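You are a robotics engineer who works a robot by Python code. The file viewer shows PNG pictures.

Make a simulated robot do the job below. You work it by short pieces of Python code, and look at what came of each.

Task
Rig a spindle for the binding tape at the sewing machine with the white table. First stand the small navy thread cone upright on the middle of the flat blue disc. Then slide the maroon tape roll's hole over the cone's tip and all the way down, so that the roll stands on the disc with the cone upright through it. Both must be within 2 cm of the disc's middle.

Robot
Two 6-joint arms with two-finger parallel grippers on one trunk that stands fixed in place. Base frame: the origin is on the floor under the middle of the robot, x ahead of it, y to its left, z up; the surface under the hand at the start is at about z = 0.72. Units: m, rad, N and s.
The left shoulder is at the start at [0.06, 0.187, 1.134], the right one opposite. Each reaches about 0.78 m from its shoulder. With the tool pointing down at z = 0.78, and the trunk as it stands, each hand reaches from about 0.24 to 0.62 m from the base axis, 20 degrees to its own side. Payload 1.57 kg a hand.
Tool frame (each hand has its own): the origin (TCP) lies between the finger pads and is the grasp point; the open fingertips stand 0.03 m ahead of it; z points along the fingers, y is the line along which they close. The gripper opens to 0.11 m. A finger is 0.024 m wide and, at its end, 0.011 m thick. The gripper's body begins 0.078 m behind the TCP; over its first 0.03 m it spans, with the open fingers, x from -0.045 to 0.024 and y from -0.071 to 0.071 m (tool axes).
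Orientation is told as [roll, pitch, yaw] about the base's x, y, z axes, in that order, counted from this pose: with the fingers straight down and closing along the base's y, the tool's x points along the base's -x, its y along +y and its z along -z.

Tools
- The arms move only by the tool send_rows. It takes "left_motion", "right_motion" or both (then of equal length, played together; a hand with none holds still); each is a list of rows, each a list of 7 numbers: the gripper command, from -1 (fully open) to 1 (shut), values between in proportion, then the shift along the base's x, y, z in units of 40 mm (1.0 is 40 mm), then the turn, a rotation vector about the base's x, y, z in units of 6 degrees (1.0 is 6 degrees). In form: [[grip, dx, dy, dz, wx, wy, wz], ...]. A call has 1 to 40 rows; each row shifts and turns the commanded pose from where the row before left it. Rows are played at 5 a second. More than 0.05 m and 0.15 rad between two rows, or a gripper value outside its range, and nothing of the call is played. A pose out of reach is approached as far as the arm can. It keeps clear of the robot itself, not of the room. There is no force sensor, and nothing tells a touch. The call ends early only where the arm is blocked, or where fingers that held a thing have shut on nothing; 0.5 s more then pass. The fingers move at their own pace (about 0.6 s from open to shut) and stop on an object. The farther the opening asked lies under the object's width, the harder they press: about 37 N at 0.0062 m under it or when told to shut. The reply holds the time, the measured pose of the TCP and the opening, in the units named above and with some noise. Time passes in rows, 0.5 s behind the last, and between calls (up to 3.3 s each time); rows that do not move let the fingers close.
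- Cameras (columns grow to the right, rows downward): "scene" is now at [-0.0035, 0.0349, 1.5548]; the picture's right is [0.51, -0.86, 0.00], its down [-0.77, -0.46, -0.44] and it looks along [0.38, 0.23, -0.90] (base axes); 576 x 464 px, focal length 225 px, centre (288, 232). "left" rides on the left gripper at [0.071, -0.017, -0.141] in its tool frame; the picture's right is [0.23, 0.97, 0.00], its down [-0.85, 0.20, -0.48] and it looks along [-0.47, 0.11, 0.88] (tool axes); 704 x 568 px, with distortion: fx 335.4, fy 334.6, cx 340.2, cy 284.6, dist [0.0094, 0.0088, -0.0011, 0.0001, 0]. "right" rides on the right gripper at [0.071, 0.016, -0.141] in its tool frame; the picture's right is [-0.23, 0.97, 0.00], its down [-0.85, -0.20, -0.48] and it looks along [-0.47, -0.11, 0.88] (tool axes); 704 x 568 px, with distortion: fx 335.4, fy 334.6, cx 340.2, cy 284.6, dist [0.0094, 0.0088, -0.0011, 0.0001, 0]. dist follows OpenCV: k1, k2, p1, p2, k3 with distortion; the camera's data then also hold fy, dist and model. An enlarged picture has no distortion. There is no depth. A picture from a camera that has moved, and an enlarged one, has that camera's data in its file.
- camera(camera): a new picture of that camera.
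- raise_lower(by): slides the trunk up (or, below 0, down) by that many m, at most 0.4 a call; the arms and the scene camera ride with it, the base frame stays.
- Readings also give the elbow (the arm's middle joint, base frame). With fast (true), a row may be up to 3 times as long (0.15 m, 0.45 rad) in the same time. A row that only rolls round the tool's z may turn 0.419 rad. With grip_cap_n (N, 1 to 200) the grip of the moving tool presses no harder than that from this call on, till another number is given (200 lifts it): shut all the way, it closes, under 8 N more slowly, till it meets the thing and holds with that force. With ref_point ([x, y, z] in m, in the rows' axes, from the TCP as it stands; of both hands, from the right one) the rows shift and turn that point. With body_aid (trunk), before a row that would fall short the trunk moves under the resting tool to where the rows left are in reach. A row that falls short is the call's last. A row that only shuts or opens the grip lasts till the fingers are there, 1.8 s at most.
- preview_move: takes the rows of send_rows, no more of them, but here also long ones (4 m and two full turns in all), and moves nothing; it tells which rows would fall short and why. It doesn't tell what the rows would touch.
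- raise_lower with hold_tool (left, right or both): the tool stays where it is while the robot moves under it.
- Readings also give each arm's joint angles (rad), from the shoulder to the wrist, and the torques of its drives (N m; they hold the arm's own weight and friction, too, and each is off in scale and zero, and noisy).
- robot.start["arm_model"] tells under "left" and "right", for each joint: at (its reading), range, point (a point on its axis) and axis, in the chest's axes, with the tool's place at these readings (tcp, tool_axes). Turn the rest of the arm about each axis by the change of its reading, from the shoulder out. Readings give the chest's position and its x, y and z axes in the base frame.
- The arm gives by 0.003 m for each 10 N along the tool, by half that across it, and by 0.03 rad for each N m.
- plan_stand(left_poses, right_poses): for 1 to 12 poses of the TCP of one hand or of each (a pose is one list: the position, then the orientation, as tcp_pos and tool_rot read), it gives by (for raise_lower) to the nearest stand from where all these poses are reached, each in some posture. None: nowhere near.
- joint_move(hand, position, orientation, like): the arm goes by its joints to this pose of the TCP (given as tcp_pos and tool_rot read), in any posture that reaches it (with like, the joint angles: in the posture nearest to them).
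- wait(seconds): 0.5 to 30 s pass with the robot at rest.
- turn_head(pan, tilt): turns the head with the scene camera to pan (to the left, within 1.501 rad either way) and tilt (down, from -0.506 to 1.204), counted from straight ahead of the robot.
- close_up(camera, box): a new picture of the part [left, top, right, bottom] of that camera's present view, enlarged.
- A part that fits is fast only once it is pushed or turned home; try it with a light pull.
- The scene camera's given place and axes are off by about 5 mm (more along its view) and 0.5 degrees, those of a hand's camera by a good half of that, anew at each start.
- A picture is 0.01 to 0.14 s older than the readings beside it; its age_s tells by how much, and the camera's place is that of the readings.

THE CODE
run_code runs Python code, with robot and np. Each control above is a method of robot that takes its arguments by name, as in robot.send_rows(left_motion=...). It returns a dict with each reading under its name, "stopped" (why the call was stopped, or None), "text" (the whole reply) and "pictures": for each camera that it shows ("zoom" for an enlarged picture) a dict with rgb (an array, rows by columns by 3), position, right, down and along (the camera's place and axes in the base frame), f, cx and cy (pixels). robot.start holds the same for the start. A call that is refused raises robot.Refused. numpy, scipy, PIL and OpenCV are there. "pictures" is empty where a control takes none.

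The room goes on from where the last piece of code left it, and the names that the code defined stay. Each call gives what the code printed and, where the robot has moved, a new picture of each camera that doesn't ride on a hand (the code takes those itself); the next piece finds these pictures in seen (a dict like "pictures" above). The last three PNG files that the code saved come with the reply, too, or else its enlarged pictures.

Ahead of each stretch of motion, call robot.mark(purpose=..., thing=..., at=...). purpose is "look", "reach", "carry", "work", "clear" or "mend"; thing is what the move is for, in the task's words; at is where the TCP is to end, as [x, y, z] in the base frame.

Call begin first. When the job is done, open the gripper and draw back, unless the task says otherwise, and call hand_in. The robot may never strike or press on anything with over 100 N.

Request:
begin()

```text
The code runs in /workdir/runs/start0.
time_s: 0.0
left_tcp_pos: [0.3554, 0.4594, 1.0411]
left_tool_rot: [-0.001, 0.001, 0.0]
left_grip_width: 0.1101
left_joint angles: [0.742, 0.48, 0.0, 1.574, 0.0, 1.087, -0.742]
left_joint torques: [0.13, -13.23, 0.01, -3.13, 0.12, 0.14, 0.07]
left_elbow: [0.1799, 0.2987, 1.3729]
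right_tcp_pos: [0.4033, 0.0547, 0.9885]
right_tool_rot: [-0.004, 0.002, 0.001]
right_grip_width: 0.1097
right_joint angles: [-0.613, 0.618, 0.0, 1.555, 0.0, 0.969, 0.613]
right_joint torques: [-0.28, -11.8, -0.56, -4.7, -0.06, 0.01, 0.01]
right_elbow: [0.2172, -0.0769, 1.3488]
trunk travel left (down, up): [-0.662, 0.328]
chest position: [0.0019, 0.0018, 1.1344]
chest axes: [[1.0, 0.0, -0.0011], [0.0, 1.0, -0.0015], [0.0011, 0.0015, 1.0]]
head pan, tilt: [0.538, 1.112]
at 0 s; pictures: scene
```

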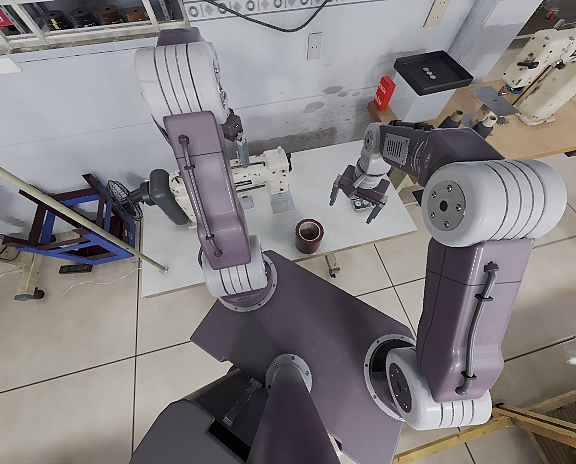

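```python
from PIL import Image
def save(p,name,s=1):
    im=Image.fromarray(np.asarray(p['rgb']).astype(np.uint8))
    if s!=1: im=im.resize((int(im.width*s),int(im.height*s)),Image.LANCZOS)
    im.save(name)
def meta(p): return {k:v for k,v in p.items() if k!='rgb'}
r=robot.close_up(camera='scene',box=[220,120,420,280]); z0=r['pictures']['zoom']; save(z0,'a.png'); print(meta(z0), z0['rgb'].shape)
r=robot.camera(camera='left'); pl0=r['pictures']['left']; save(pl0,'b.png'); print(meta(pl0))
r=robot.camera(camera='right'); pr0=r['pictures']['right']; save(pr0,'c.png'); print(meta(pr0))
print(robot.start['arm_model']); print(robot.start.keys())
```

```text
{'position': array([-0.0035,  0.0349,  1.5548]), 'right': array([ 5.115e-01, -8.593e-01,  7.000e-04]), 'down': array([-0.7711, -0.4593, -0.4409]), 'along': array([ 0.3792,  0.225 , -0.8975]), 'f': 648.2, 'cx': 195.8, 'cy': 324.2, 'age_s': 0.038} (464, 576, 3)
{'position': array([0.2857, 0.4417, 1.18  ]), 'right': array([-2.277e-01,  9.737e-01, -6.000e-04]), 'down': array([0.8552, 0.2003, 0.4779]), 'along': array([ 0.4655,  0.1082, -0.8784]), 'f': 335.4, 'cx': 340.2, 'cy': 284.6, 'fy': 334.6, 'dist': array([ 0.0094,  0.0088, -0.0011,  0.0001,  0.    ]), 'model': 'radial', 'age_s': 0.048}
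{'position': array([0.3326, 0.0722, 1.129 ]), 'right': array([ 2.271e-01,  9.739e-01, -7.000e-04]), 'down': array([ 0.8557, -0.1992,  0.4776]), 'along': array([ 0.4651, -0.1091, -0.8785]), 'f': 335.4, 'cx': 340.2, 'cy': 284.6, 'fy': 334.6, 'dist': array([ 0.0094,  0.0088, -0.0011,  0.0001,  0.    ]), 'model': 'radial', 'age_s': 0.031}
{'left': {'at': [0.74246, 0.47997, 0.0, 1.57446, -0.00052, 1.08682, -0.74211], 'range': [[-2.25147, 2.25147], [-0.31416, 2.70526], [0.0, 0.0], [0.03491, 2.56563], [-2.86234, 2.86234], [-0.95993, 2.00713], [-3.00197, 3.00197]], 'point': [[0.0589, 0.1859, -0.0993], [0.0588, 0.1857, 0.0007], [0.0878, 0.2124, 0.0768], [0.1775, 0.2946, 0.2389], [0.2414, 0.3532, 0.2313], [0.353, 0.4556, 0.1521], [0.3531, 0.4558, 0.0821]], 'axis': [[-0.0011, -0.0015, 1.0], [-0.6761, 0.7368, 0.0003], [0.0, 0.0, 0.0], [-0.6761, 0.7368, 0.0003], [-0.6528, -0.5992, 0.4634], [-0.6759, 0.737, 0.0008], [-0.0011, -0.002, 1.0]], 'slides': [False, False, False, False, False, False, False], 'tcp': [0.3533, 0.4561, -0.0909], 'tool_axes': [[-1.0, 0.0, -0.0011], [0.0, 1.0, 0.002], [0.0011, 0.002, -1.0]]}, 'right': {'at': [-0.61313, 0.6175, 0.0, 1.55596, 0.00035, 0.96779, 0.61279], 'range': [[-2.25147, 2.25147], [-0.31416, 2.70526], [0.0, 0.0], [0.03491, 2.56563], [-2.86234, 2.86234], [-0.95993, 2.00713], [-3.00197, 3.00197]], 'point': [[0.0589, -0.1889, -0.0999], [0.0588, -0.189, 0.0001], [0.0993, -0.1606, 0.0701], [0.2161, -0.0785, 0.2141], [0.2858, -0.0295, 0.1961], [0.401, 0.0517, 0.0995], [0.4011, 0.0518, 0.0295]], 'axis': [[0.0011, 0.0015, -1.0], [-0.5754, 0.8179, 0.0006], [0.0, 0.0, 0.0], [-0.5754, 0.8179, 0.0006], [0.6745, 0.4749, -0.5653], [-0.5752, 0.818, 0.0008], [0.0013, 0.0019, -1.0]], 'slides': [False, False, False, False, False, False, False], 'tcp': [0.4013, 0.0521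, -0.1435], 'tool_axes': [[-1.0, -0.0001, -0.0013], [-0.0001, 1.0, 0.0019], [0.0013, 0.0019, -1.0]]}}
dict_keys(['stopped', 'text', 'time_s', 'left_tcp_pos', 'left_tool_rot', 'left_grip_width', 'left_joint angles', 'left_joint torques', 'left_elbow', 'right_tcp_pos', 'right_tool_rot', 'right_grip_width', 'right_joint angles', 'right_joint torques', 'right_elbow', 'trunk travel left (down, up)', 'chest position', 'chest axes', 'head pan, tilt', 'pictures', 'arm_model'])
at 0 s; pictures: a.png, b.png, c.png
```

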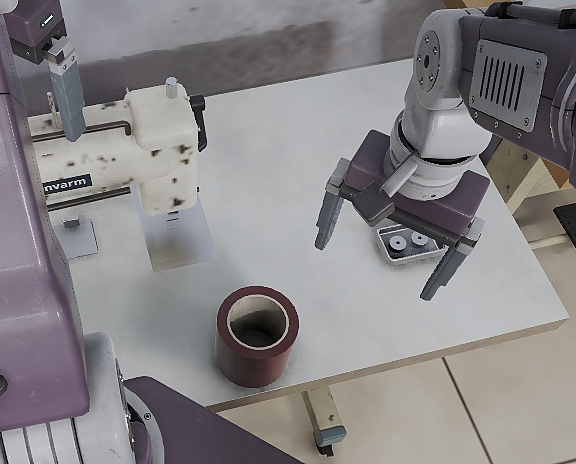

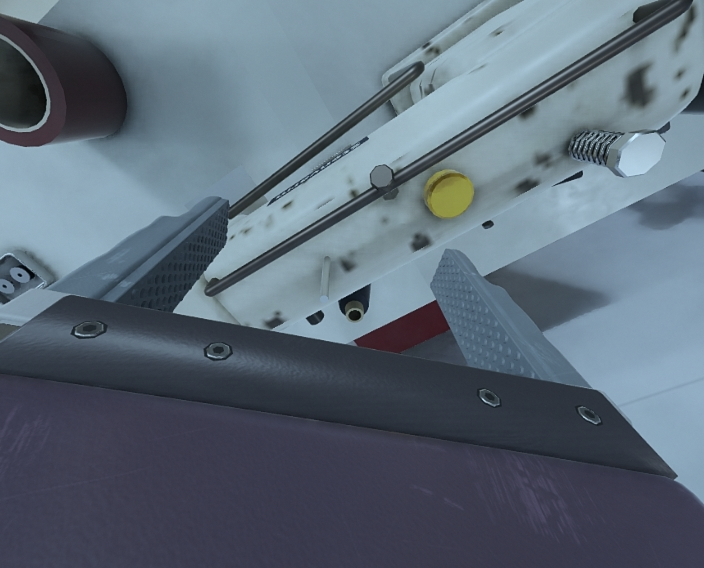

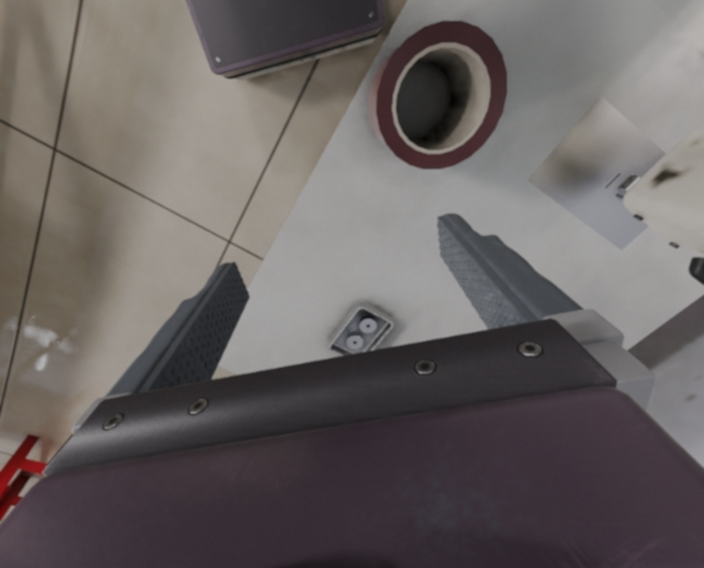

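```python
r=robot.close_up(camera='scene',box=[120,110,320,310]); z1=r['pictures']['zoom']; save(z1,'a.png',1.5)
r=robot.close_up(camera='left',box=[260,200,520,380]); z2=r['pictures']['zoom']; save(z2,'b.png',1.3)
r=robot.close_up(camera='scene',box=[350,20,576,220]); z3=r['pictures']['zoom']; save(z3,'c.png',1.5)
```

```text
at 0 s; pictures: a.png, b.png, c.png
```

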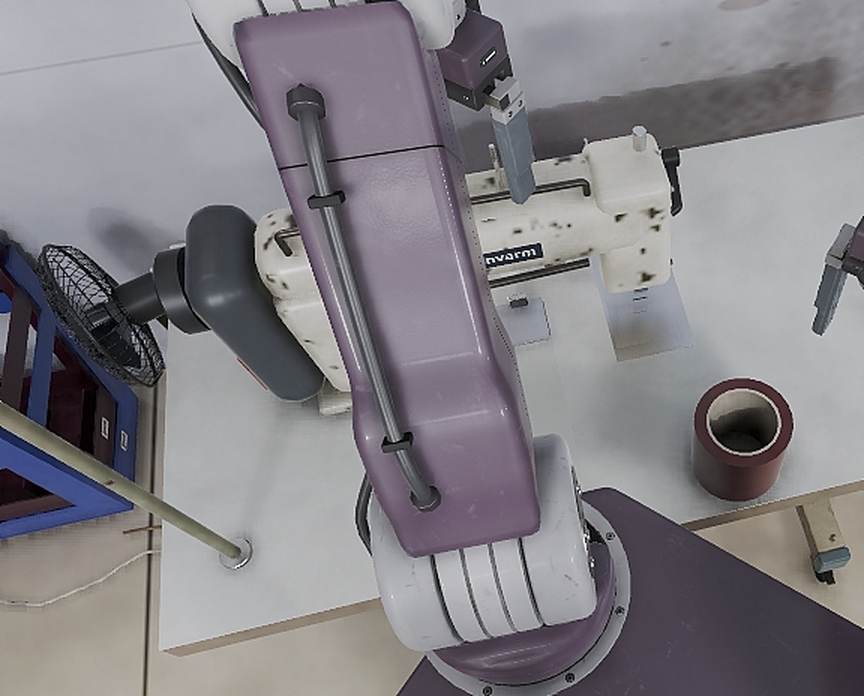

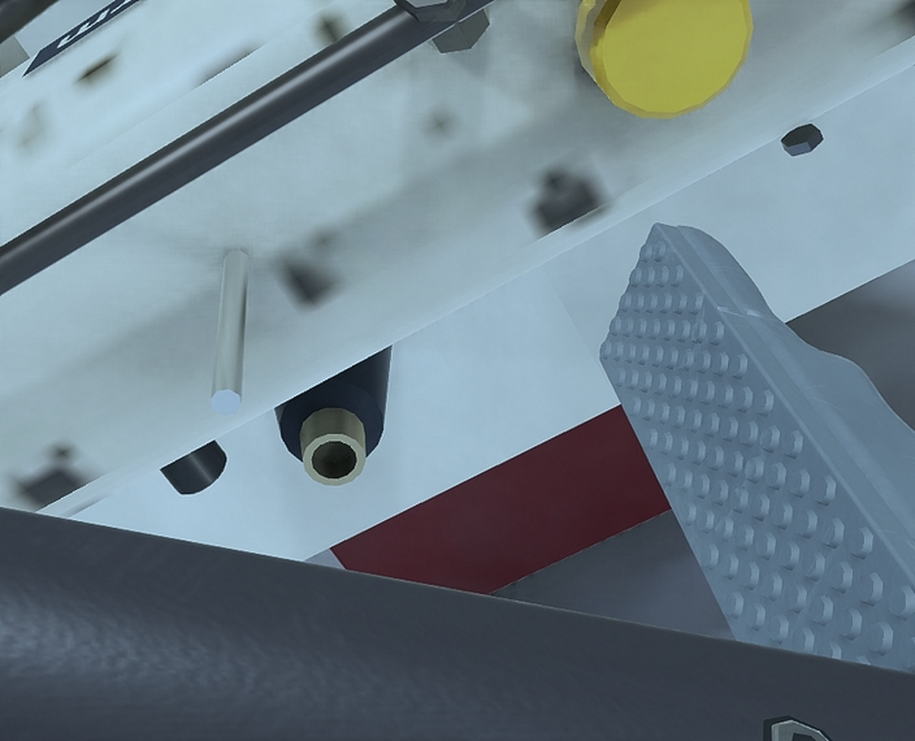

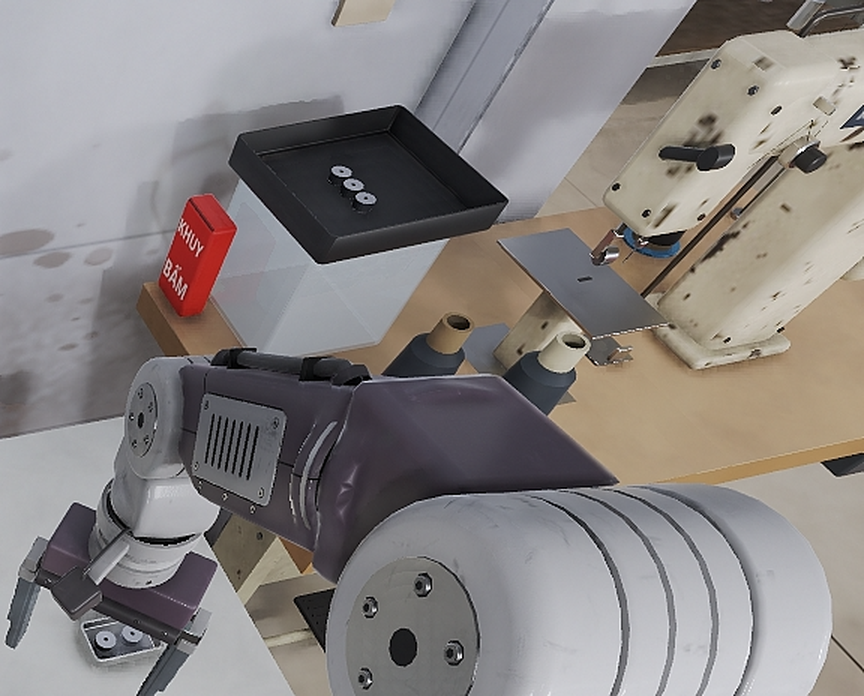

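```python
import cv2
np.set_printoptions(precision=4,suppress=True)
def ray(p,u,v):
    f=p['f']; fy=p.get('fy',f)
    if 'dist' in p and p['dist'] is not None:
        K=np.array([[f,0,p['cx']],[0,fy,p['cy']],[0,0,1.]])
        x,y=cv2.undistortPoints(np.array([[[u,v]]],float),K,np.array(p['dist'],float))[0,0]
    else: x,y=(u-p['cx'])/f,(v-p['cy'])/fy
    d=np.array(p['along'])+x*np.array(p['right'])+y*np.array(p['down'])
    return np.array(p['position']),d/np.linalg.norm(d)
def onz(p,u,v,z):
    o,d=ray(p,u,v); return o+d*(z-o[2])/d[2]
def proj(p,X):
    X=np.atleast_2d(X)-np.array(p['position'])
    z=X@p['along']; x=X@p['right']/z; y=X@p['down']/z
    if 'dist' in p and p['dist'] is not None:
        k1,k2,p1,p2,k3=p['dist']; r2=x*x+y*y; s=1+k1*r2+k2*r2*r2+k3*r2**3
        x,y=x*s+2*p1*x*y+p2*(r2+2*x*x), y*s+p1*(r2+2*y*y)+2*p2*x*y
    return np.c_[p['cx']+p['f']*x,p['cy']+p.get('fy',p['f'])*y]
def tri(*obs):
    A=np.zeros((3,3));b=np.zeros(3);R=[]
    for p,u,v in obs:
        o,d=ray(p,u,v); M=np.eye(3)-np.outer(d,d); A+=M;b+=M@o;R.append((o,M))
    X=np.linalg.solve(A,b); return X,[float(np.linalg.norm(M@(X-o))) for o,M in R]
ps0=robot.start['pictures']['scene']
for n,(u,v) in dict(tFL=(141,296),tFR=(417,229),tBR=(365,140),tBmid=(293,153),tL=(143,200),pole=(164,269)).items(): print(n,onz(ps0,u,v,.72))
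print('roll top',tri((z0,258,320),(pr0,441,95)))
print('plate corner',tri((z0,154,272),(pr0,603,97)),tri((z0,217,258),(pr0,529,180)))
print('bobbins',tri((z0,398,243),(pr0,368,325)),tri((z0,419,239),(pr0,354,343)))
for z in (.72,.8,.85,.9): print('cone tip',z,onz(z2,334/1.3,460/1.3,z))
print('pin',tri((z1,492/1.5,146/1.5),(z2,226/1.3,402/1.3)),tri((z1,496/1.5,186/1.5),(z2,236/1.3,255/1.3)))
# top-down ortho
def ortho(p,z,x0=-.1,x1=.9,y0=-.3,y1=.9,res=.0015):
    xs=np.arange(x1,x0,-res); ys=np.arange(y1,y0,-res)
    X,Y=np.meshgrid(xs,ys,indexing='ij'); P=np.c_[X.ravel(),Y.ravel(),np.full(X.size,z)]
    uv=proj(p,P).reshape(*X.shape,2).astype(np.float32)
    im=cv2.remap(np.asarray(p['rgb']).astype(np.uint8),uv[...,0],uv[...,1],cv2.INTER_CUBIC)
    for x in np.arange(np.ceil(x0*10)/10,x1,.1):
        r=int((x1-x)/res); cv2.line(im,(0,r),(im.shape[1],r),(0,255,0),1); cv2.putText(im,'%.1f'%x,(0,r-2),0,.4,(255,255,0),1)
    for y in np.arange(np.ceil(y0*10)/10,y1,.1):
        c=int((y1-y)/res); cv2.line(im,(c,0),(c,im.shape[0]),(0,255,0),1); cv2.putText(im,'%.1f'%y,(c+2,12),0,.4,(255,255,0),1)
    return im
Image.fromarray(ortho(ps0,.72)).save('a.png')
Image.fromarray(ortho(pl0,.72)).save('b.png')
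Image.fromarray(ortho(pr0,.72)).save('c.png')
```

```text
tFL [-0.1455  0.5697  0.72  ]
tFR [ 0.6359 -0.2099  0.72  ]
tBR [1.0086 0.1732 0.72  ]
tBmid [0.7396 0.4475 0.72  ]
tL [0.1557 0.8782 0.72  ]
pole [-0.0287  0.5708  0.72  ]
roll top (array([0.3464, 0.1506, 0.8309]), [0.0020764768735340787, 0.002076476873534119])
plate corner (array([0.3937, 0.3437, 0.7161]), [3.1297197642758807e-06, 3.129719764183812e-06]) (array([0.4665, 0.276 , 0.7097]), [0.0007394086574987942, 0.0007394086574987995])
bobbins (array([0.5978, 0.0486, 0.7581]), [0.00013377092273020218, 0.0001337709227300194]) (array([0.6148, 0.025 , 0.767 ]), [0.001465956128079157, 0.001465956128079199])
cone tip 0.72 [0.5805 0.5347 0.72  ]
cone tip 0.8 [0.5292 0.5186 0.8   ]
cone tip 0.85 [0.4972 0.5084 0.85  ]
cone tip 0.9 [0.4651 0.4983 0.9   ]
pin (array([0.3829, 0.4546, 1.0203]), [0.0014070520435073054, 0.0014070520435073175]) (array([0.3748, 0.4534, 0.9785]), [6.318772893703595e-05, 6.31877289369527e-05])
at 0 s; pictures: a.png, b.png, c.png
```

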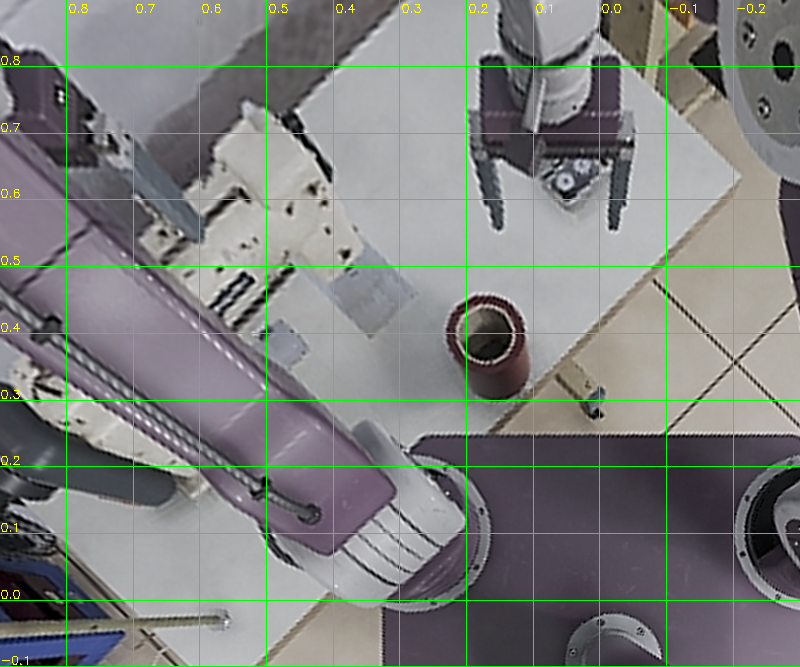

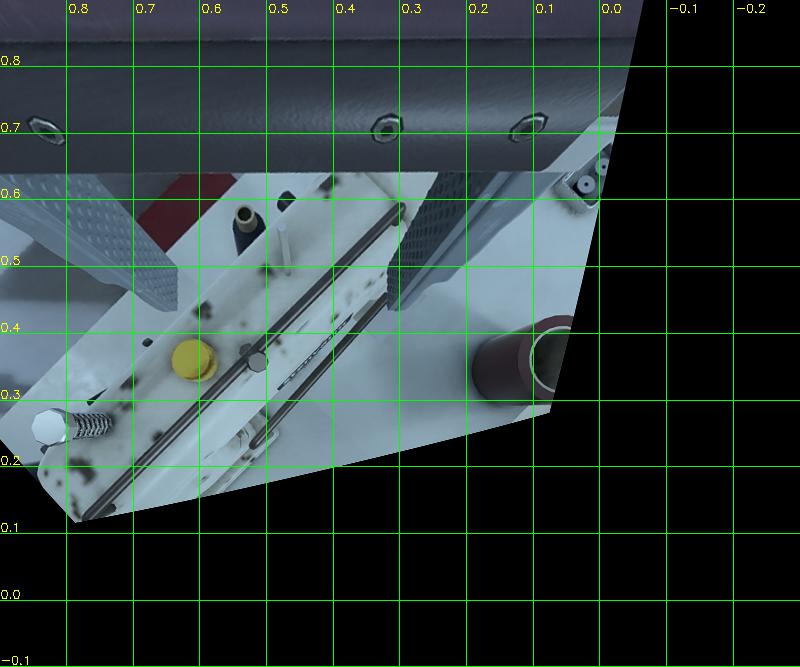

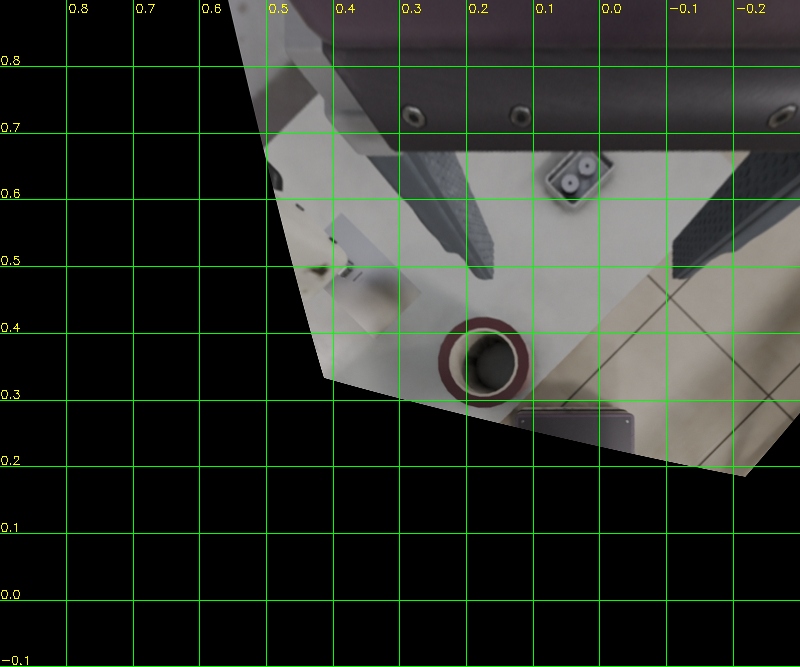

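```python
r=robot.close_up(camera='right',box=[480,80,704,360]); save(r['pictures']['zoom'],'a.png',1.3)
r=robot.close_up(camera='scene',box=[220,125,320,225]); z4=r['pictures']['zoom']; save(z4,'b.png',1.6)
r=robot.close_up(camera='scene',box=[315,125,425,235]); z5=r['pictures']['zoom']; save(z5,'c.png',1.6)
```

```text
at 0 s; pictures: a.png, b.png, c.png
```

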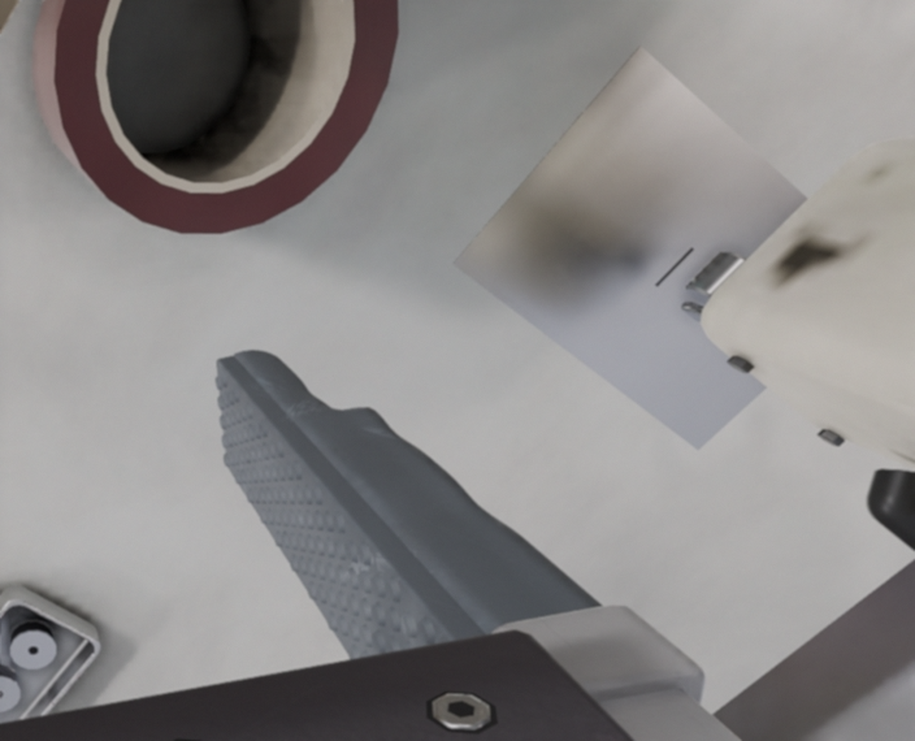

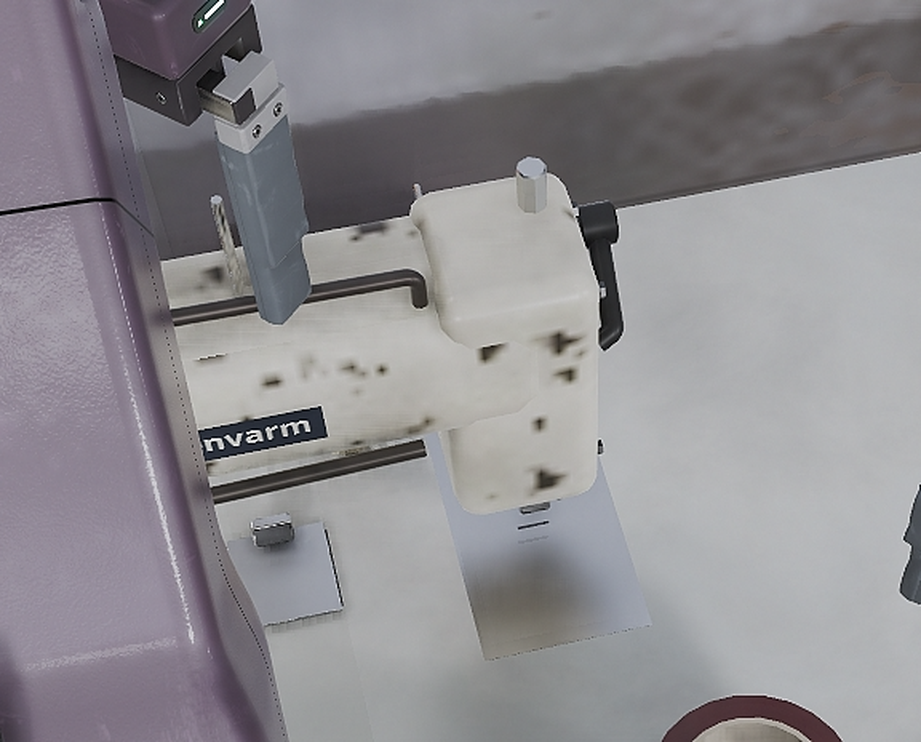

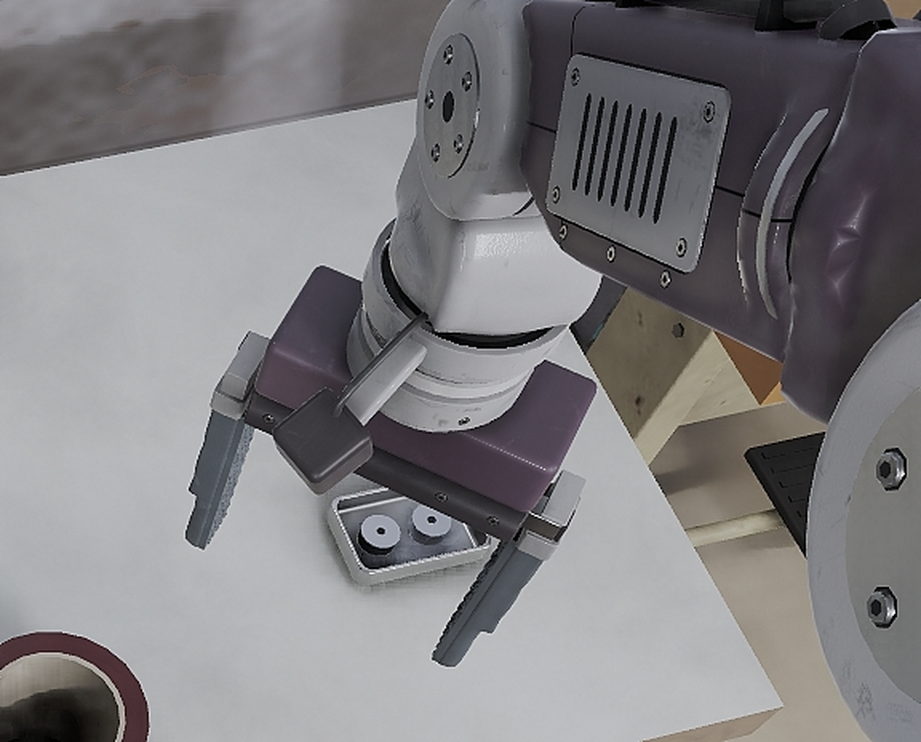

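```python
robot.mark(purpose='look',thing='flat blue disc',at=[0.3554,0.4594,1.0411])
r=robot.turn_head(pan=1.45,tilt=0.95); print(r['text'])
ps1=robot.camera(camera='scene')['pictures']['scene']; print(meta(ps1))
save(ps1,'a.png',1.6)
Image.fromarray(ortho(ps1,.715)).save('b.png')
```

```text
time_s: 1.6
left_tcp_pos: [0.3555, 0.4594, 1.0408]
left_tool_rot: [-0.001, 0.001, 0.0]
left_grip_width: 0.1101
left_joint angles: [0.742, 0.482, 0.0, 1.573, 0.0, 1.087, -0.742]
left_joint torques: [0.1, -13.17, -0.09, -3.07, 0.09, 0.11, 0.05]
left_elbow: [0.1799, 0.2987, 1.3729]
right_tcp_pos: [0.4028, 0.0555, 0.9889]
right_tool_rot: [-0.004, 0.002, 0.001]
right_grip_width: 0.1097
right_joint angles: [-0.614, 0.62, 0.0, 1.552, 0.0, 0.972, 0.614]
right_joint torques: [-0.35, -11.63, -1.21, -4.57, -0.13, -0.05, 0.02]
right_elbow: [0.2179, -0.0735, 1.3464]
trunk travel left (down, up): [-0.662, 0.328]
chest position: [0.0019, 0.0018, 1.1344]
chest axes: [[1.0, 0.0, -0.0011], [0.0, 1.0, -0.0015], [0.0011, 0.0015, 1.0]]
head pan, tilt: [1.452, 0.949]
{'position': array([-0.0494,  0.0765,  1.5661]), 'right': array([ 0.9929, -0.1188, -0.0009]), 'down': array([-0.0973, -0.8086, -0.5802]), 'along': array([ 0.0682,  0.5762, -0.8145]), 'f': 225.1, 'cx': 288.0, 'cy': 232.0, 'age_s': 0.016}
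at 2 s; pictures: scene, a.png, b.png
```

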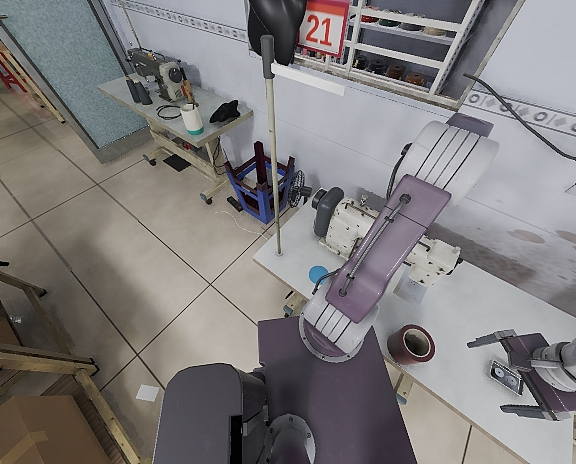

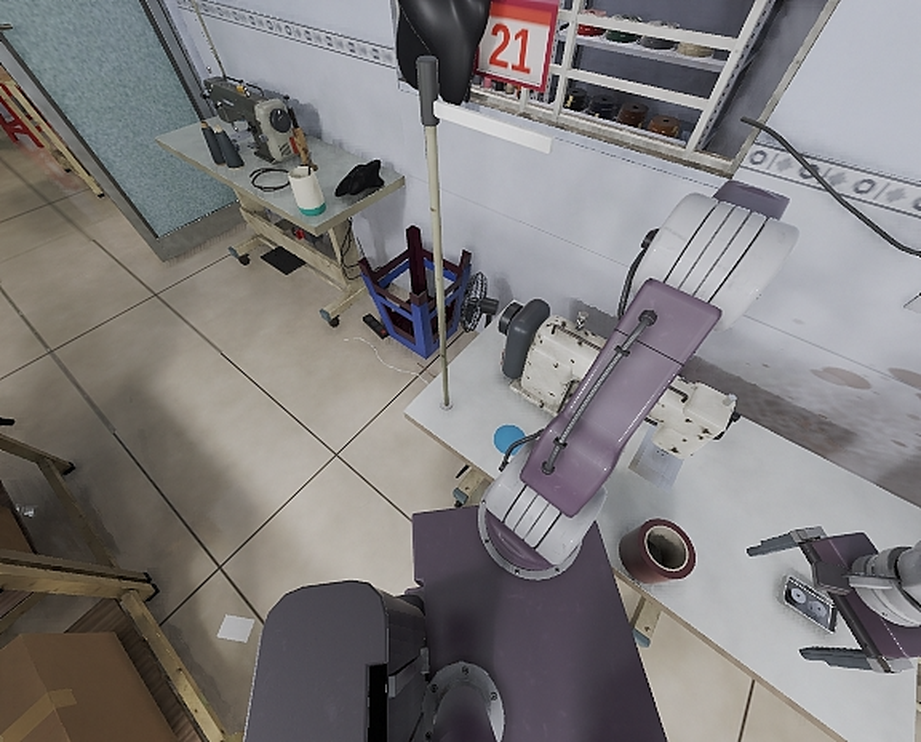

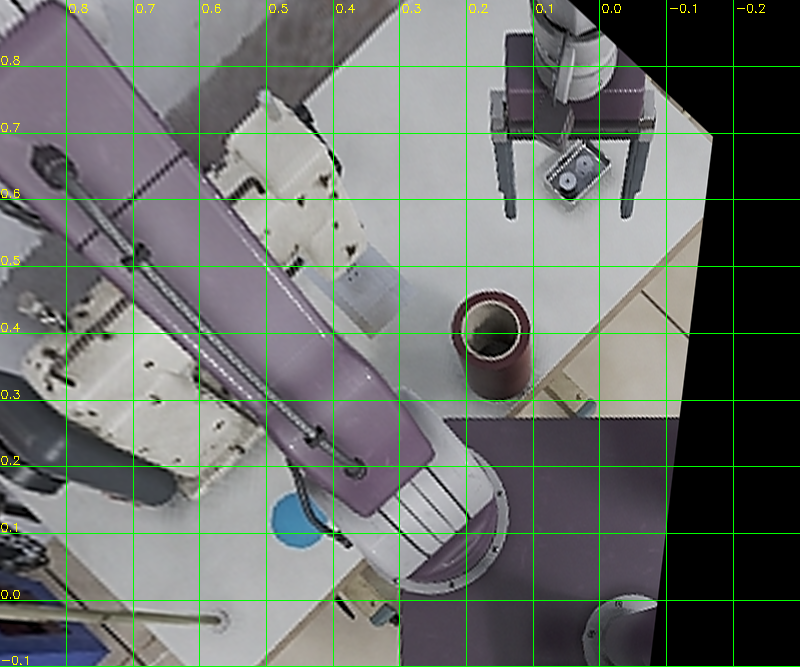

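```python
zd1=robot.close_up(camera='scene',box=[280,235,376,312])['pictures']['zoom']; save(zd1,'a.png',1.5)
zr1=robot.close_up(camera='scene',box=[364,306,460,383])['pictures']['zoom']; save(zr1,'b.png',1.5)
zr2=robot.close_up(camera='right',box=[330,5,550,182])['pictures']['zoom']; save(zr2,'c.png',1.25)
zl2=robot.close_up(camera='left',box=[0,0,200,161])['pictures']['zoom']
print(meta(zr2))
```

```text
{'position': array([0.3327, 0.0729, 1.1305]), 'right': array([ 0.2265,  0.974 , -0.0027]), 'down': array([ 0.8563, -0.1978,  0.4771]), 'along': array([ 0.4641, -0.1104, -0.8789]), 'f': 1080.6, 'cx': 32.9, 'cy': 894.5, 'age_s': 0.043}
at 2 s; pictures: a.png, b.png, c.png
```

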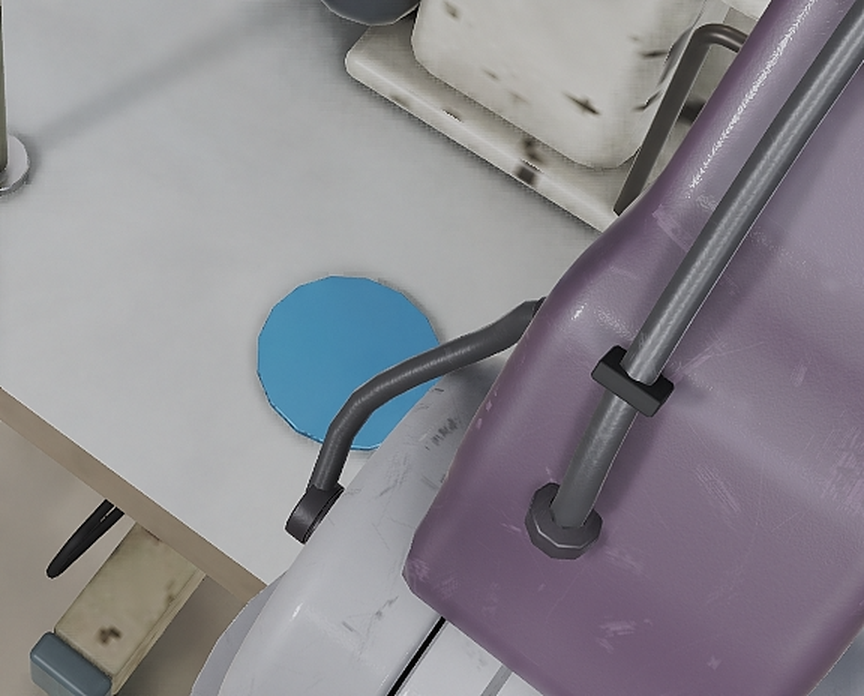

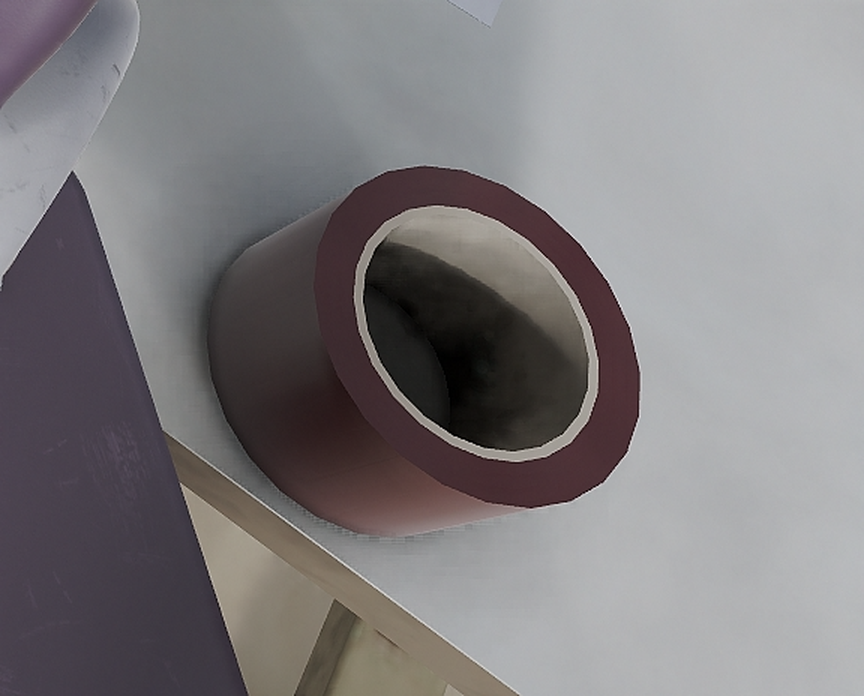

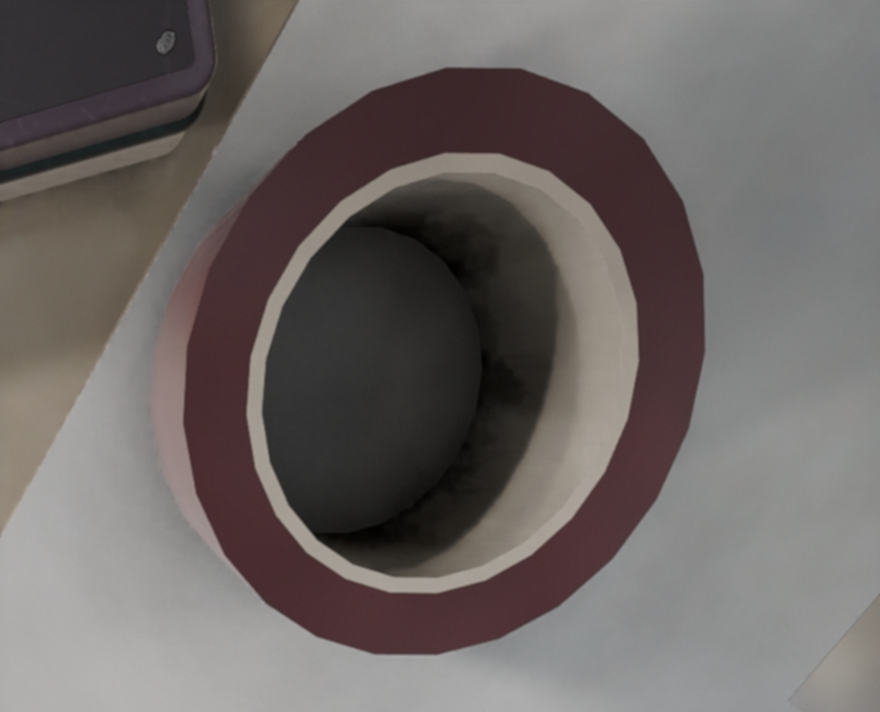

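```python
from scipy.optimize import least_squares
from scipy.spatial.transform import Rotation as Rot
def circ(p,pts,z,s=1):
    P=np.array([onz(p,u/s,v/s,z)[:2] for u,v in pts])
    A=np.c_[2*P,np.ones(len(P))]; c=np.linalg.lstsq(A,(P**2).sum(1),rcond=None)[0]
    R=np.sqrt(c[2]+c[0]**2+c[1]**2); return np.array([c[0],c[1],2*R,np.std(np.linalg.norm(P-c[:2],axis=1))])
ro2=[(446,69),(521,69),(588,93),(643,138),(683,199),(704,272),(705,350),(689,427),(659,499),(615,560),(560,606),(500,638),(437,654),(375,653),(317,636),(266,602),(225,555),(197,493),(184,420),(188,344),(208,267),(246,197),(303,136),(371,93)]
ri2=[(263,412),(267,360),(283,306),(308,259),(347,219),(391,189),(443,172),(493,173),(537,189),(573,219),(602,261),(616,310),(619,362),(609,415),(590,465),(560,509),(524,543),(481,566),(436,577),(393,577),(353,565),(318,540),(289,506),(271,462)]
rb2=[(355,226),(393,231),(426,247),(455,277),(474,315),(482,358),(477,402),(464,444),(438,483),(407,510),(371,528),(335,533)]
ro1=[(424,166),(462,170),(503,187),(543,213),(580,248),(610,288),(631,332),(640,374),(638,417),(626,455),(603,484),(570,502),(532,508),(490,503),(446,486),(404,457),(366,420),(339,377),(321,332),(315,288),(319,246),(333,212),(356,186),(387,171)]
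rb1=[(208,340),(213,375),(228,413),(254,457),(288,493),(327,521),(367,535),(213,300),(228,267)]
for z in (.80,.81,.82,.83,.84): print(z,circ(zr2,ro2,z,1.25),circ(zr2,ri2,z,1.25),circ(zr1,ro1,z,1.5))
for z in (.71,.715,.72,.73): print(z,circ(zr2,rb2,z,1.25),circ(zr1,rb1,z,1.5))
dd=[(330,276),(360,279),(387,286),(412,302),(430,324),(304,284),(281,300),(265,321),(258,346),(259,373),(269,398),(287,420),(311,437),(366,447)]
for z in (.715,.72,.725): print('disc',z,circ(zd1,dd,z,1.5))
save(zl2,'a.png',1.25)
AM=robot.start['arm_model']
def fk(q,hand='left',chest=None):
    m=AM[hand]; R=np.eye(3); t=np.zeros(3); pts=[]
    for i in range(7):
        a=np.array(m['axis'][i]); p=np.array(m['point'][i]); pts.append(R@p+t)
        if np.linalg.norm(a)<.5: continue
        Ri=Rot.from_rotvec(a/np.linalg.norm(a)*(q[i]-m['at'][i])).as_matrix()
        t=R@(p-Ri@p)+t; R=R@Ri
    C=np.array(robot.start['chest axes']).T; c=np.array(robot.start['chest position'] if chest is None else chest)
    return C@(R@np.array(m['tcp'])+t)+c, C@R@np.array(m['tool_axes']).T, np.array(pts)@C.T+c
print(fk(AM['left']['at']))
for e in (.035,.1,.2,.3,.5,2.2,2.4,2.565):
    q=list(AM['left']['at']); q[3]=e; P=fk(q)[2]; print(e,np.linalg.norm(P[5]-P[1]))
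```

```text
0.8 [0.3525 0.1558 0.1111 0.0002] [0.3525 0.1554 0.0764 0.0003] [0.3605 0.1541 0.1065 0.0003]
0.81 [0.3519 0.1533 0.1077 0.0002] [0.3519 0.1529 0.0741 0.0002] [0.3551 0.153  0.1051 0.0003]
0.82 [0.3513 0.1508 0.1043 0.0002] [0.3513 0.1504 0.0718 0.0002] [0.3498 0.152  0.1037 0.0003]
0.83 [0.3507 0.1483 0.101  0.0002] [0.3507 0.1479 0.0695 0.0002] [0.3444 0.151  0.1024 0.0003]
0.84 [0.3501 0.1458 0.0976 0.0002] [0.3501 0.1454 0.0672 0.0002] [0.3391 0.15   0.101  0.0003]
0.71 [0.352  0.1527 0.0739 0.0002] [0.3572 0.154  0.1086 0.0003]
0.715 [0.3517 0.1518 0.073  0.0002] [0.3548 0.1536 0.1079 0.0003]
0.72 [0.3515 0.1508 0.0721 0.0002] [0.3524 0.1531 0.1073 0.0003]
0.73 [0.351  0.1489 0.0704 0.0002] [0.3477 0.1522 0.106  0.0003]
disc 0.715 [0.1217 0.4502 0.0842 0.0003]
disc 0.72 [0.1207 0.448  0.0837 0.0003]
disc 0.725 [0.1197 0.4459 0.0832 0.0003]
(array([0.3551, 0.4578, 1.0424]), array([[-1.    ,  0.    ,  0.    ],
       [-0.    ,  1.    ,  0.0005],
       [ 0.    ,  0.0005, -1.    ]]), array([[0.0607, 0.1876, 1.0348],
       [0.0607, 0.1875, 1.1348],
       [0.0898, 0.2143, 1.2108],
       [0.1797, 0.2968, 1.3727],
       [0.2436, 0.3553, 1.3649],
       [0.3551, 0.4576, 1.2854],
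       [0.3551, 0.4577, 1.2154]]))
0.035 0.5379672272755025
0.1 0.5395525012151073
0.2 0.5408827114478529
0.3 0.5408663667143592
0.5 0.5367975837673684
2.2 0.3046532803665172
2.4 0.25884450276813836
2.565 0.21923136866089138
at 2 s; pictures: a.png
```

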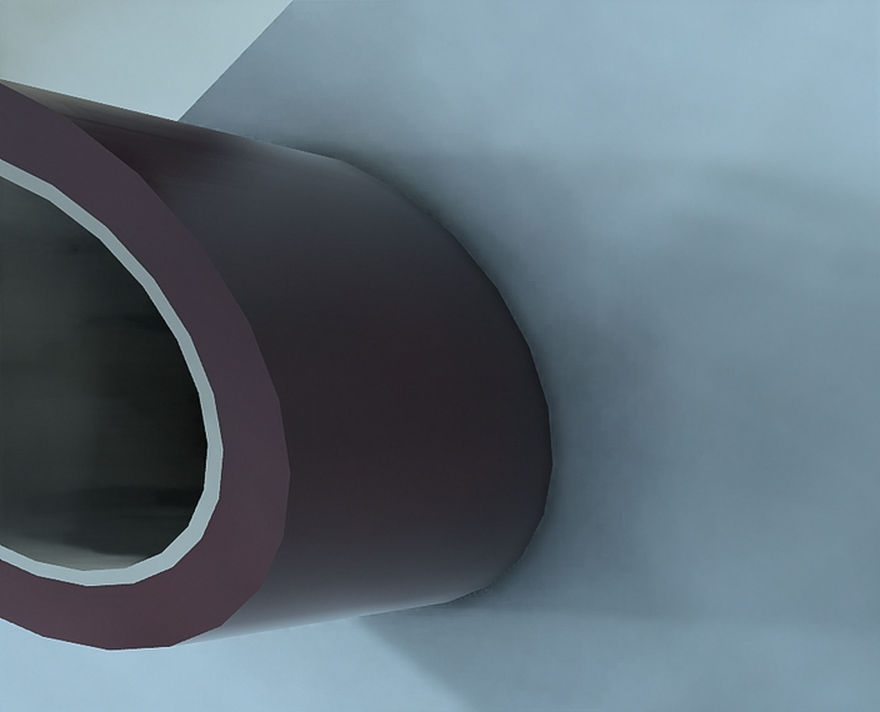

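```python
zm1=robot.close_up(camera='scene',box=[305,170,401,247])['pictures']['zoom']; save(zm1,'a.png',1.5)
zm2=robot.close_up(camera='scene',box=[385,215,481,292])['pictures']['zoom']; save(zm2,'b.png',1.5)
zm3=robot.close_up(camera='scene',box=[200,0,576,300])['pictures']['zoom']; save(zm3,'c.png',1.5)
lo=[(74,121),(140,176),(201,246),(248,321),(279,399),(290,472),(284,536),(261,588),(222,625),(172,646),(110,649),(43,636)]
lb=[(341,160),(399,190),(453,234),(497,288),(529,347),(548,406),(553,462),(544,513),(523,555),(491,586),(447,602)]
for z in (.81,.82,.83): print(z,circ(zl2,lo,z,1.25),circ(zl2,lb,z-.1,1.25))
```

```text
0.81 [0.3465 0.1322 0.1089 0.0001] [0.3458 0.1349 0.1082 0.0001]
0.82 [0.3449 0.1406 0.1059 0.0001] [0.3445 0.1414 0.1059 0.0001]
0.83 [0.3432 0.149  0.103  0.0001] [0.3433 0.1479 0.1036 0.0001]
at 2 s; pictures: a.png, b.png, c.png
```

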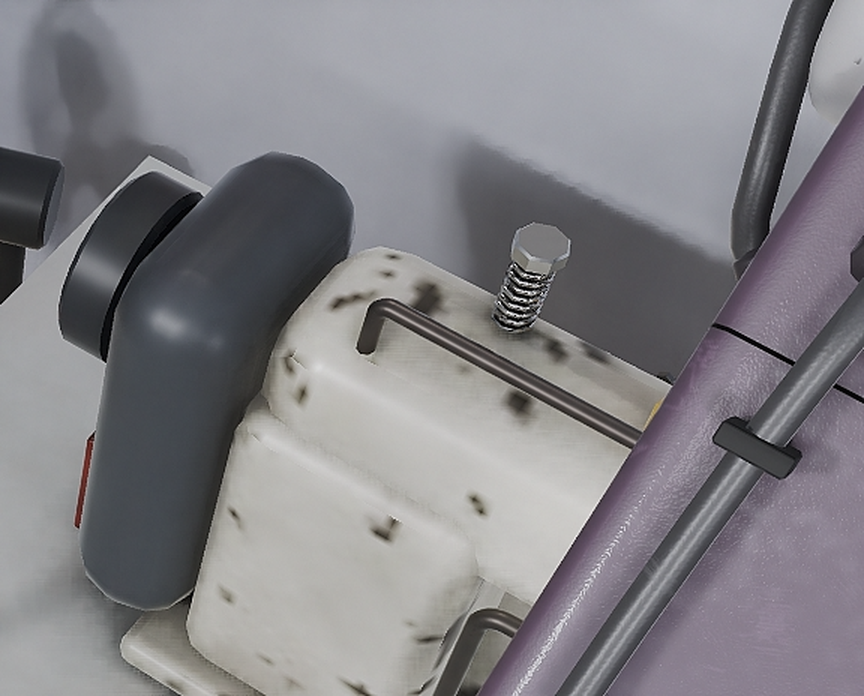

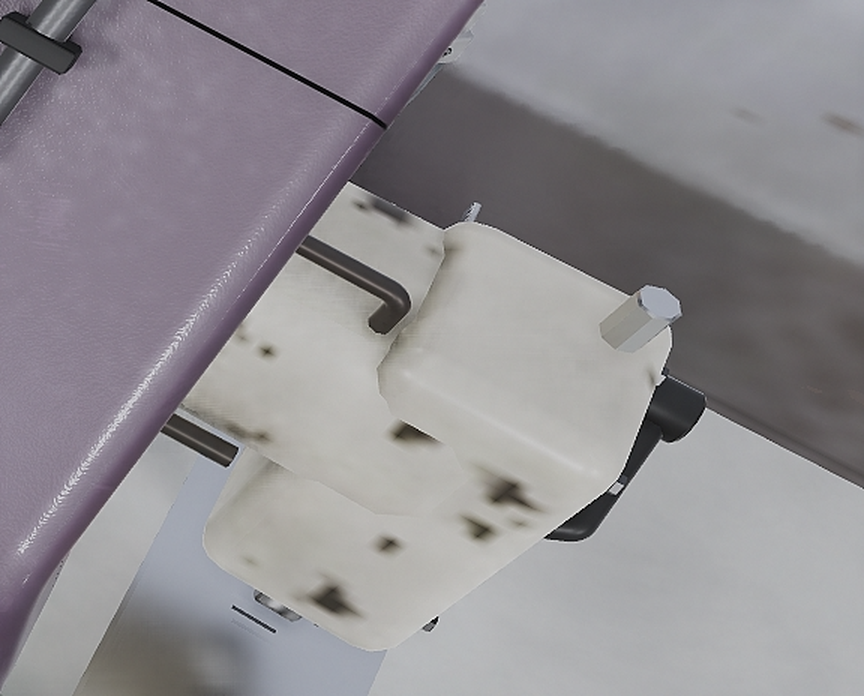

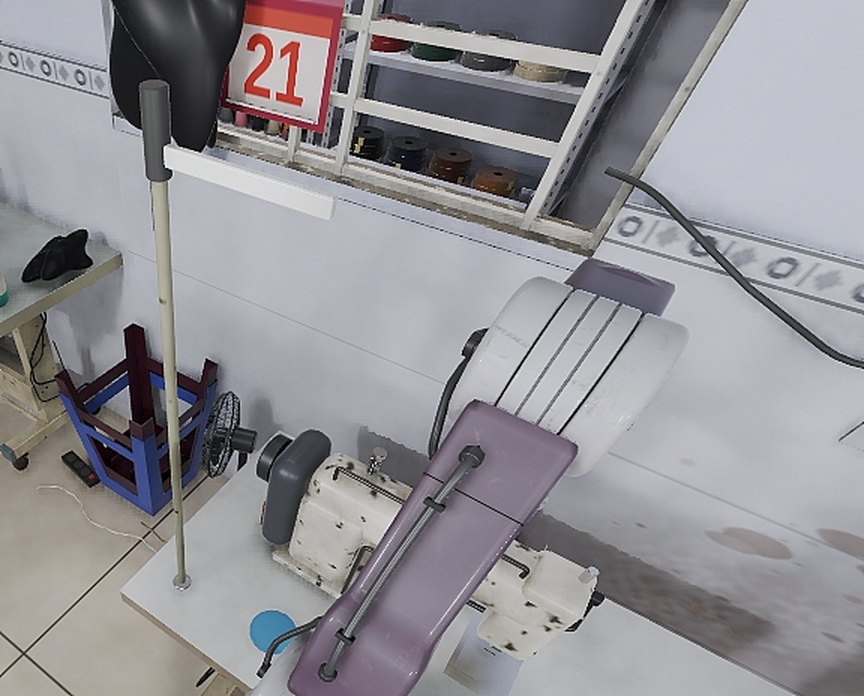

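```python
def nt(X): X=np.asarray(X); return np.array([(X[0]+X[1])/2**.5,(X[1]-X[0])/2**.5,X[2]])
def xy(n,t,z): return np.array([(n-t)/2**.5,(n+t)/2**.5,z])
for nme,o in dict(spring=[(zm1,542/1.5,243/1.5),(pl0,642,154)],presser=[(zm2,660/1.5,302/1.5),(z4,532/1.6,167/1.6)],lampend=[(ps1,345,89),(ps0,12,57)],rodend=[(zm2,402/1.5,292/1.5),(pl0,210,291)]).items():
    X,e=tri(*o); print(nme,X,nt(X),e)
R0=np.diag([-1.,1,-1])
def Rof(rpy): return Rot.from_euler('xyz',rpy)   # relative to fingers-down pose
def Rz(deg): return Rot.from_euler('z',deg,degrees=True)
last=r=robot.camera(camera='left'); print([k for k in r])
state={'left':[np.array([0.3554,0.4594,1.041]),Rof([-.001,.001,0]),-1.],'right':[np.array([0.403,0.055,0.9887]),Rof([-.004,.002,.001]),-1.]}
from scipy.interpolate import PchipInterpolator
def path(hand,wps):
    """wps: list of (row index, pos, Rotation, grip); smooth through them"""
    p0,r0,g0=state[hand]
    ks=[0]+[w[0] for w in wps]; P=np.array([p0]+[w[1] for w in wps]); G=[g0]+[w[3] for w in wps]
    V=np.array([np.zeros(3)]+[(w[2]*r0.inv()).as_rotvec() for w in wps])
    k=np.arange(ks[-1]+1)
    Pi=PchipInterpolator(ks,P)(k); Ri=[Rot.from_rotvec(v)*r0 for v in PchipInterpolator(ks,V)(k)]; Gi=np.interp(k,ks,G)
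    rows=[[float(Gi[i])]+list(map(float,(Pi[i]-Pi[i-1])/.04))+list(map(float,np.degrees((Ri[i]*Ri[i-1].inv()).as_rotvec())/6)) for i in range(1,len(k))]
    return rows,Pi,Ri,Gi
def go(left=None,right=None,preview=False,**kw):
    global last
    a={};ends={}
    for h,w in (('left',left),('right',right)):
        if w: rows,Pi,Ri,Gi=path(h,w); a[h+'_motion']=rows; ends[h]=[Pi[-1],Ri[-1],float(Gi[-1])]
    if preview:
        for k_,v in a.items(): v=np.array(v); print(k_,'max step',np.linalg.norm(v[:,1:4],axis=1).max()*.04,np.radians(np.linalg.norm(v[:,4:],axis=1).max()*6))
        r=robot.preview_move(**a); print(r['text']); return r
    r=robot.send_rows(**a,**kw); last=r; state.update(ends)
    print('stopped',r['stopped'],'t',r['time_s'],'chest',r['chest position'])
    for h in ends: print(h,'cmd',ends[h][0],ends[h][1].as_euler('xyz'),'\n  is',r[h+'_tcp_pos'],r[h+'_tool_rot'],r[h+'_grip_width'],'\n  q',r[h+'_joint angles'],'\n  tau',r[h+'_joint torques'])
    if r['stopped'] or 'short' in r['text']: print(r['text'])
    return r
def gw(w): return 1-2*w/.11
W=[(3,np.array([.362,.462,1.08]),Rz(-15),-1),(11,np.array([.405,.478,1.09]),Rz(-75),-1)]
go(left=W,preview=True);
```

```text
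spring [0.2757 0.5838 1.011 ] [0.6077 0.2179 1.011 ] [1.6395533102312218e-06, 1.6395533101331265e-06]
presser [0.4834 0.3568 1.0051] [ 0.5941 -0.0895  1.0051] [0.0008616598802515716, 0.0008616598802512761]
lampend [0.0828 0.4413 1.4147] [0.3706 0.2535 1.4147] [0.0022775959514775078, 0.0022775959514775533]
rodend [0.417 0.381 0.983] [ 0.5643 -0.0255  0.983 ] [0.0016986349496876788, 0.0016986349496876723]
['stopped', 'text', 'taken', 'pictures']
left_motion max step 0.016828539675842698 0.15839575269929862
every row is in reach
at 2 s; pictures: scene
```

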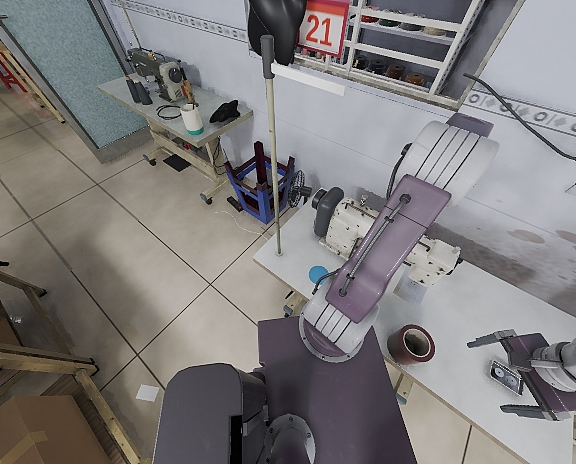

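```python
robot.mark(purpose='reach',thing='small navy thread cone',at=[0.50,0.51,0.85])
W=[(3,np.array([.362,.462,1.078]),Rz(-15),-1),(12,np.array([.41,.48,1.085]),Rz(-78),-1)]
go(left=W)
pl1=robot.camera(camera='left')['pictures']['left']; save(pl1,'a.png',1.3); print(meta(pl1))
Image.fromarray(ortho(pl1,.722)).save('b.png')
```

```text
stopped None t 5.2 chest [0.0021, 0.0018, 1.1344]
left cmd [0.41  0.48  1.085] [ 0.      0.     -1.3614] 
  is [0.4102, 0.4789, 1.0856] [0.0, -0.005, -1.361] 0.1101 
  q [0.695, 0.653, 0.0, 1.091, 0.003, 1.398, -2.056] 
  tau [-0.29, -15.68, 0.15, -3.48, 0.11, 0.18, 0.09]
{'position': array([0.3804, 0.5452, 1.2249]), 'right': array([ 0.9057,  0.4238, -0.0002]), 'down': array([ 0.3714, -0.7935,  0.4821]), 'along': array([ 0.2042, -0.4368, -0.8761]), 'f': 335.4, 'cx': 340.2, 'cy': 284.6, 'fy': 334.6, 'dist': array([ 0.0094,  0.0088, -0.0011,  0.0001,  0.    ]), 'model': 'radial', 'age_s': 0.031}
at 5 s; pictures: scene, a.png, b.png
```

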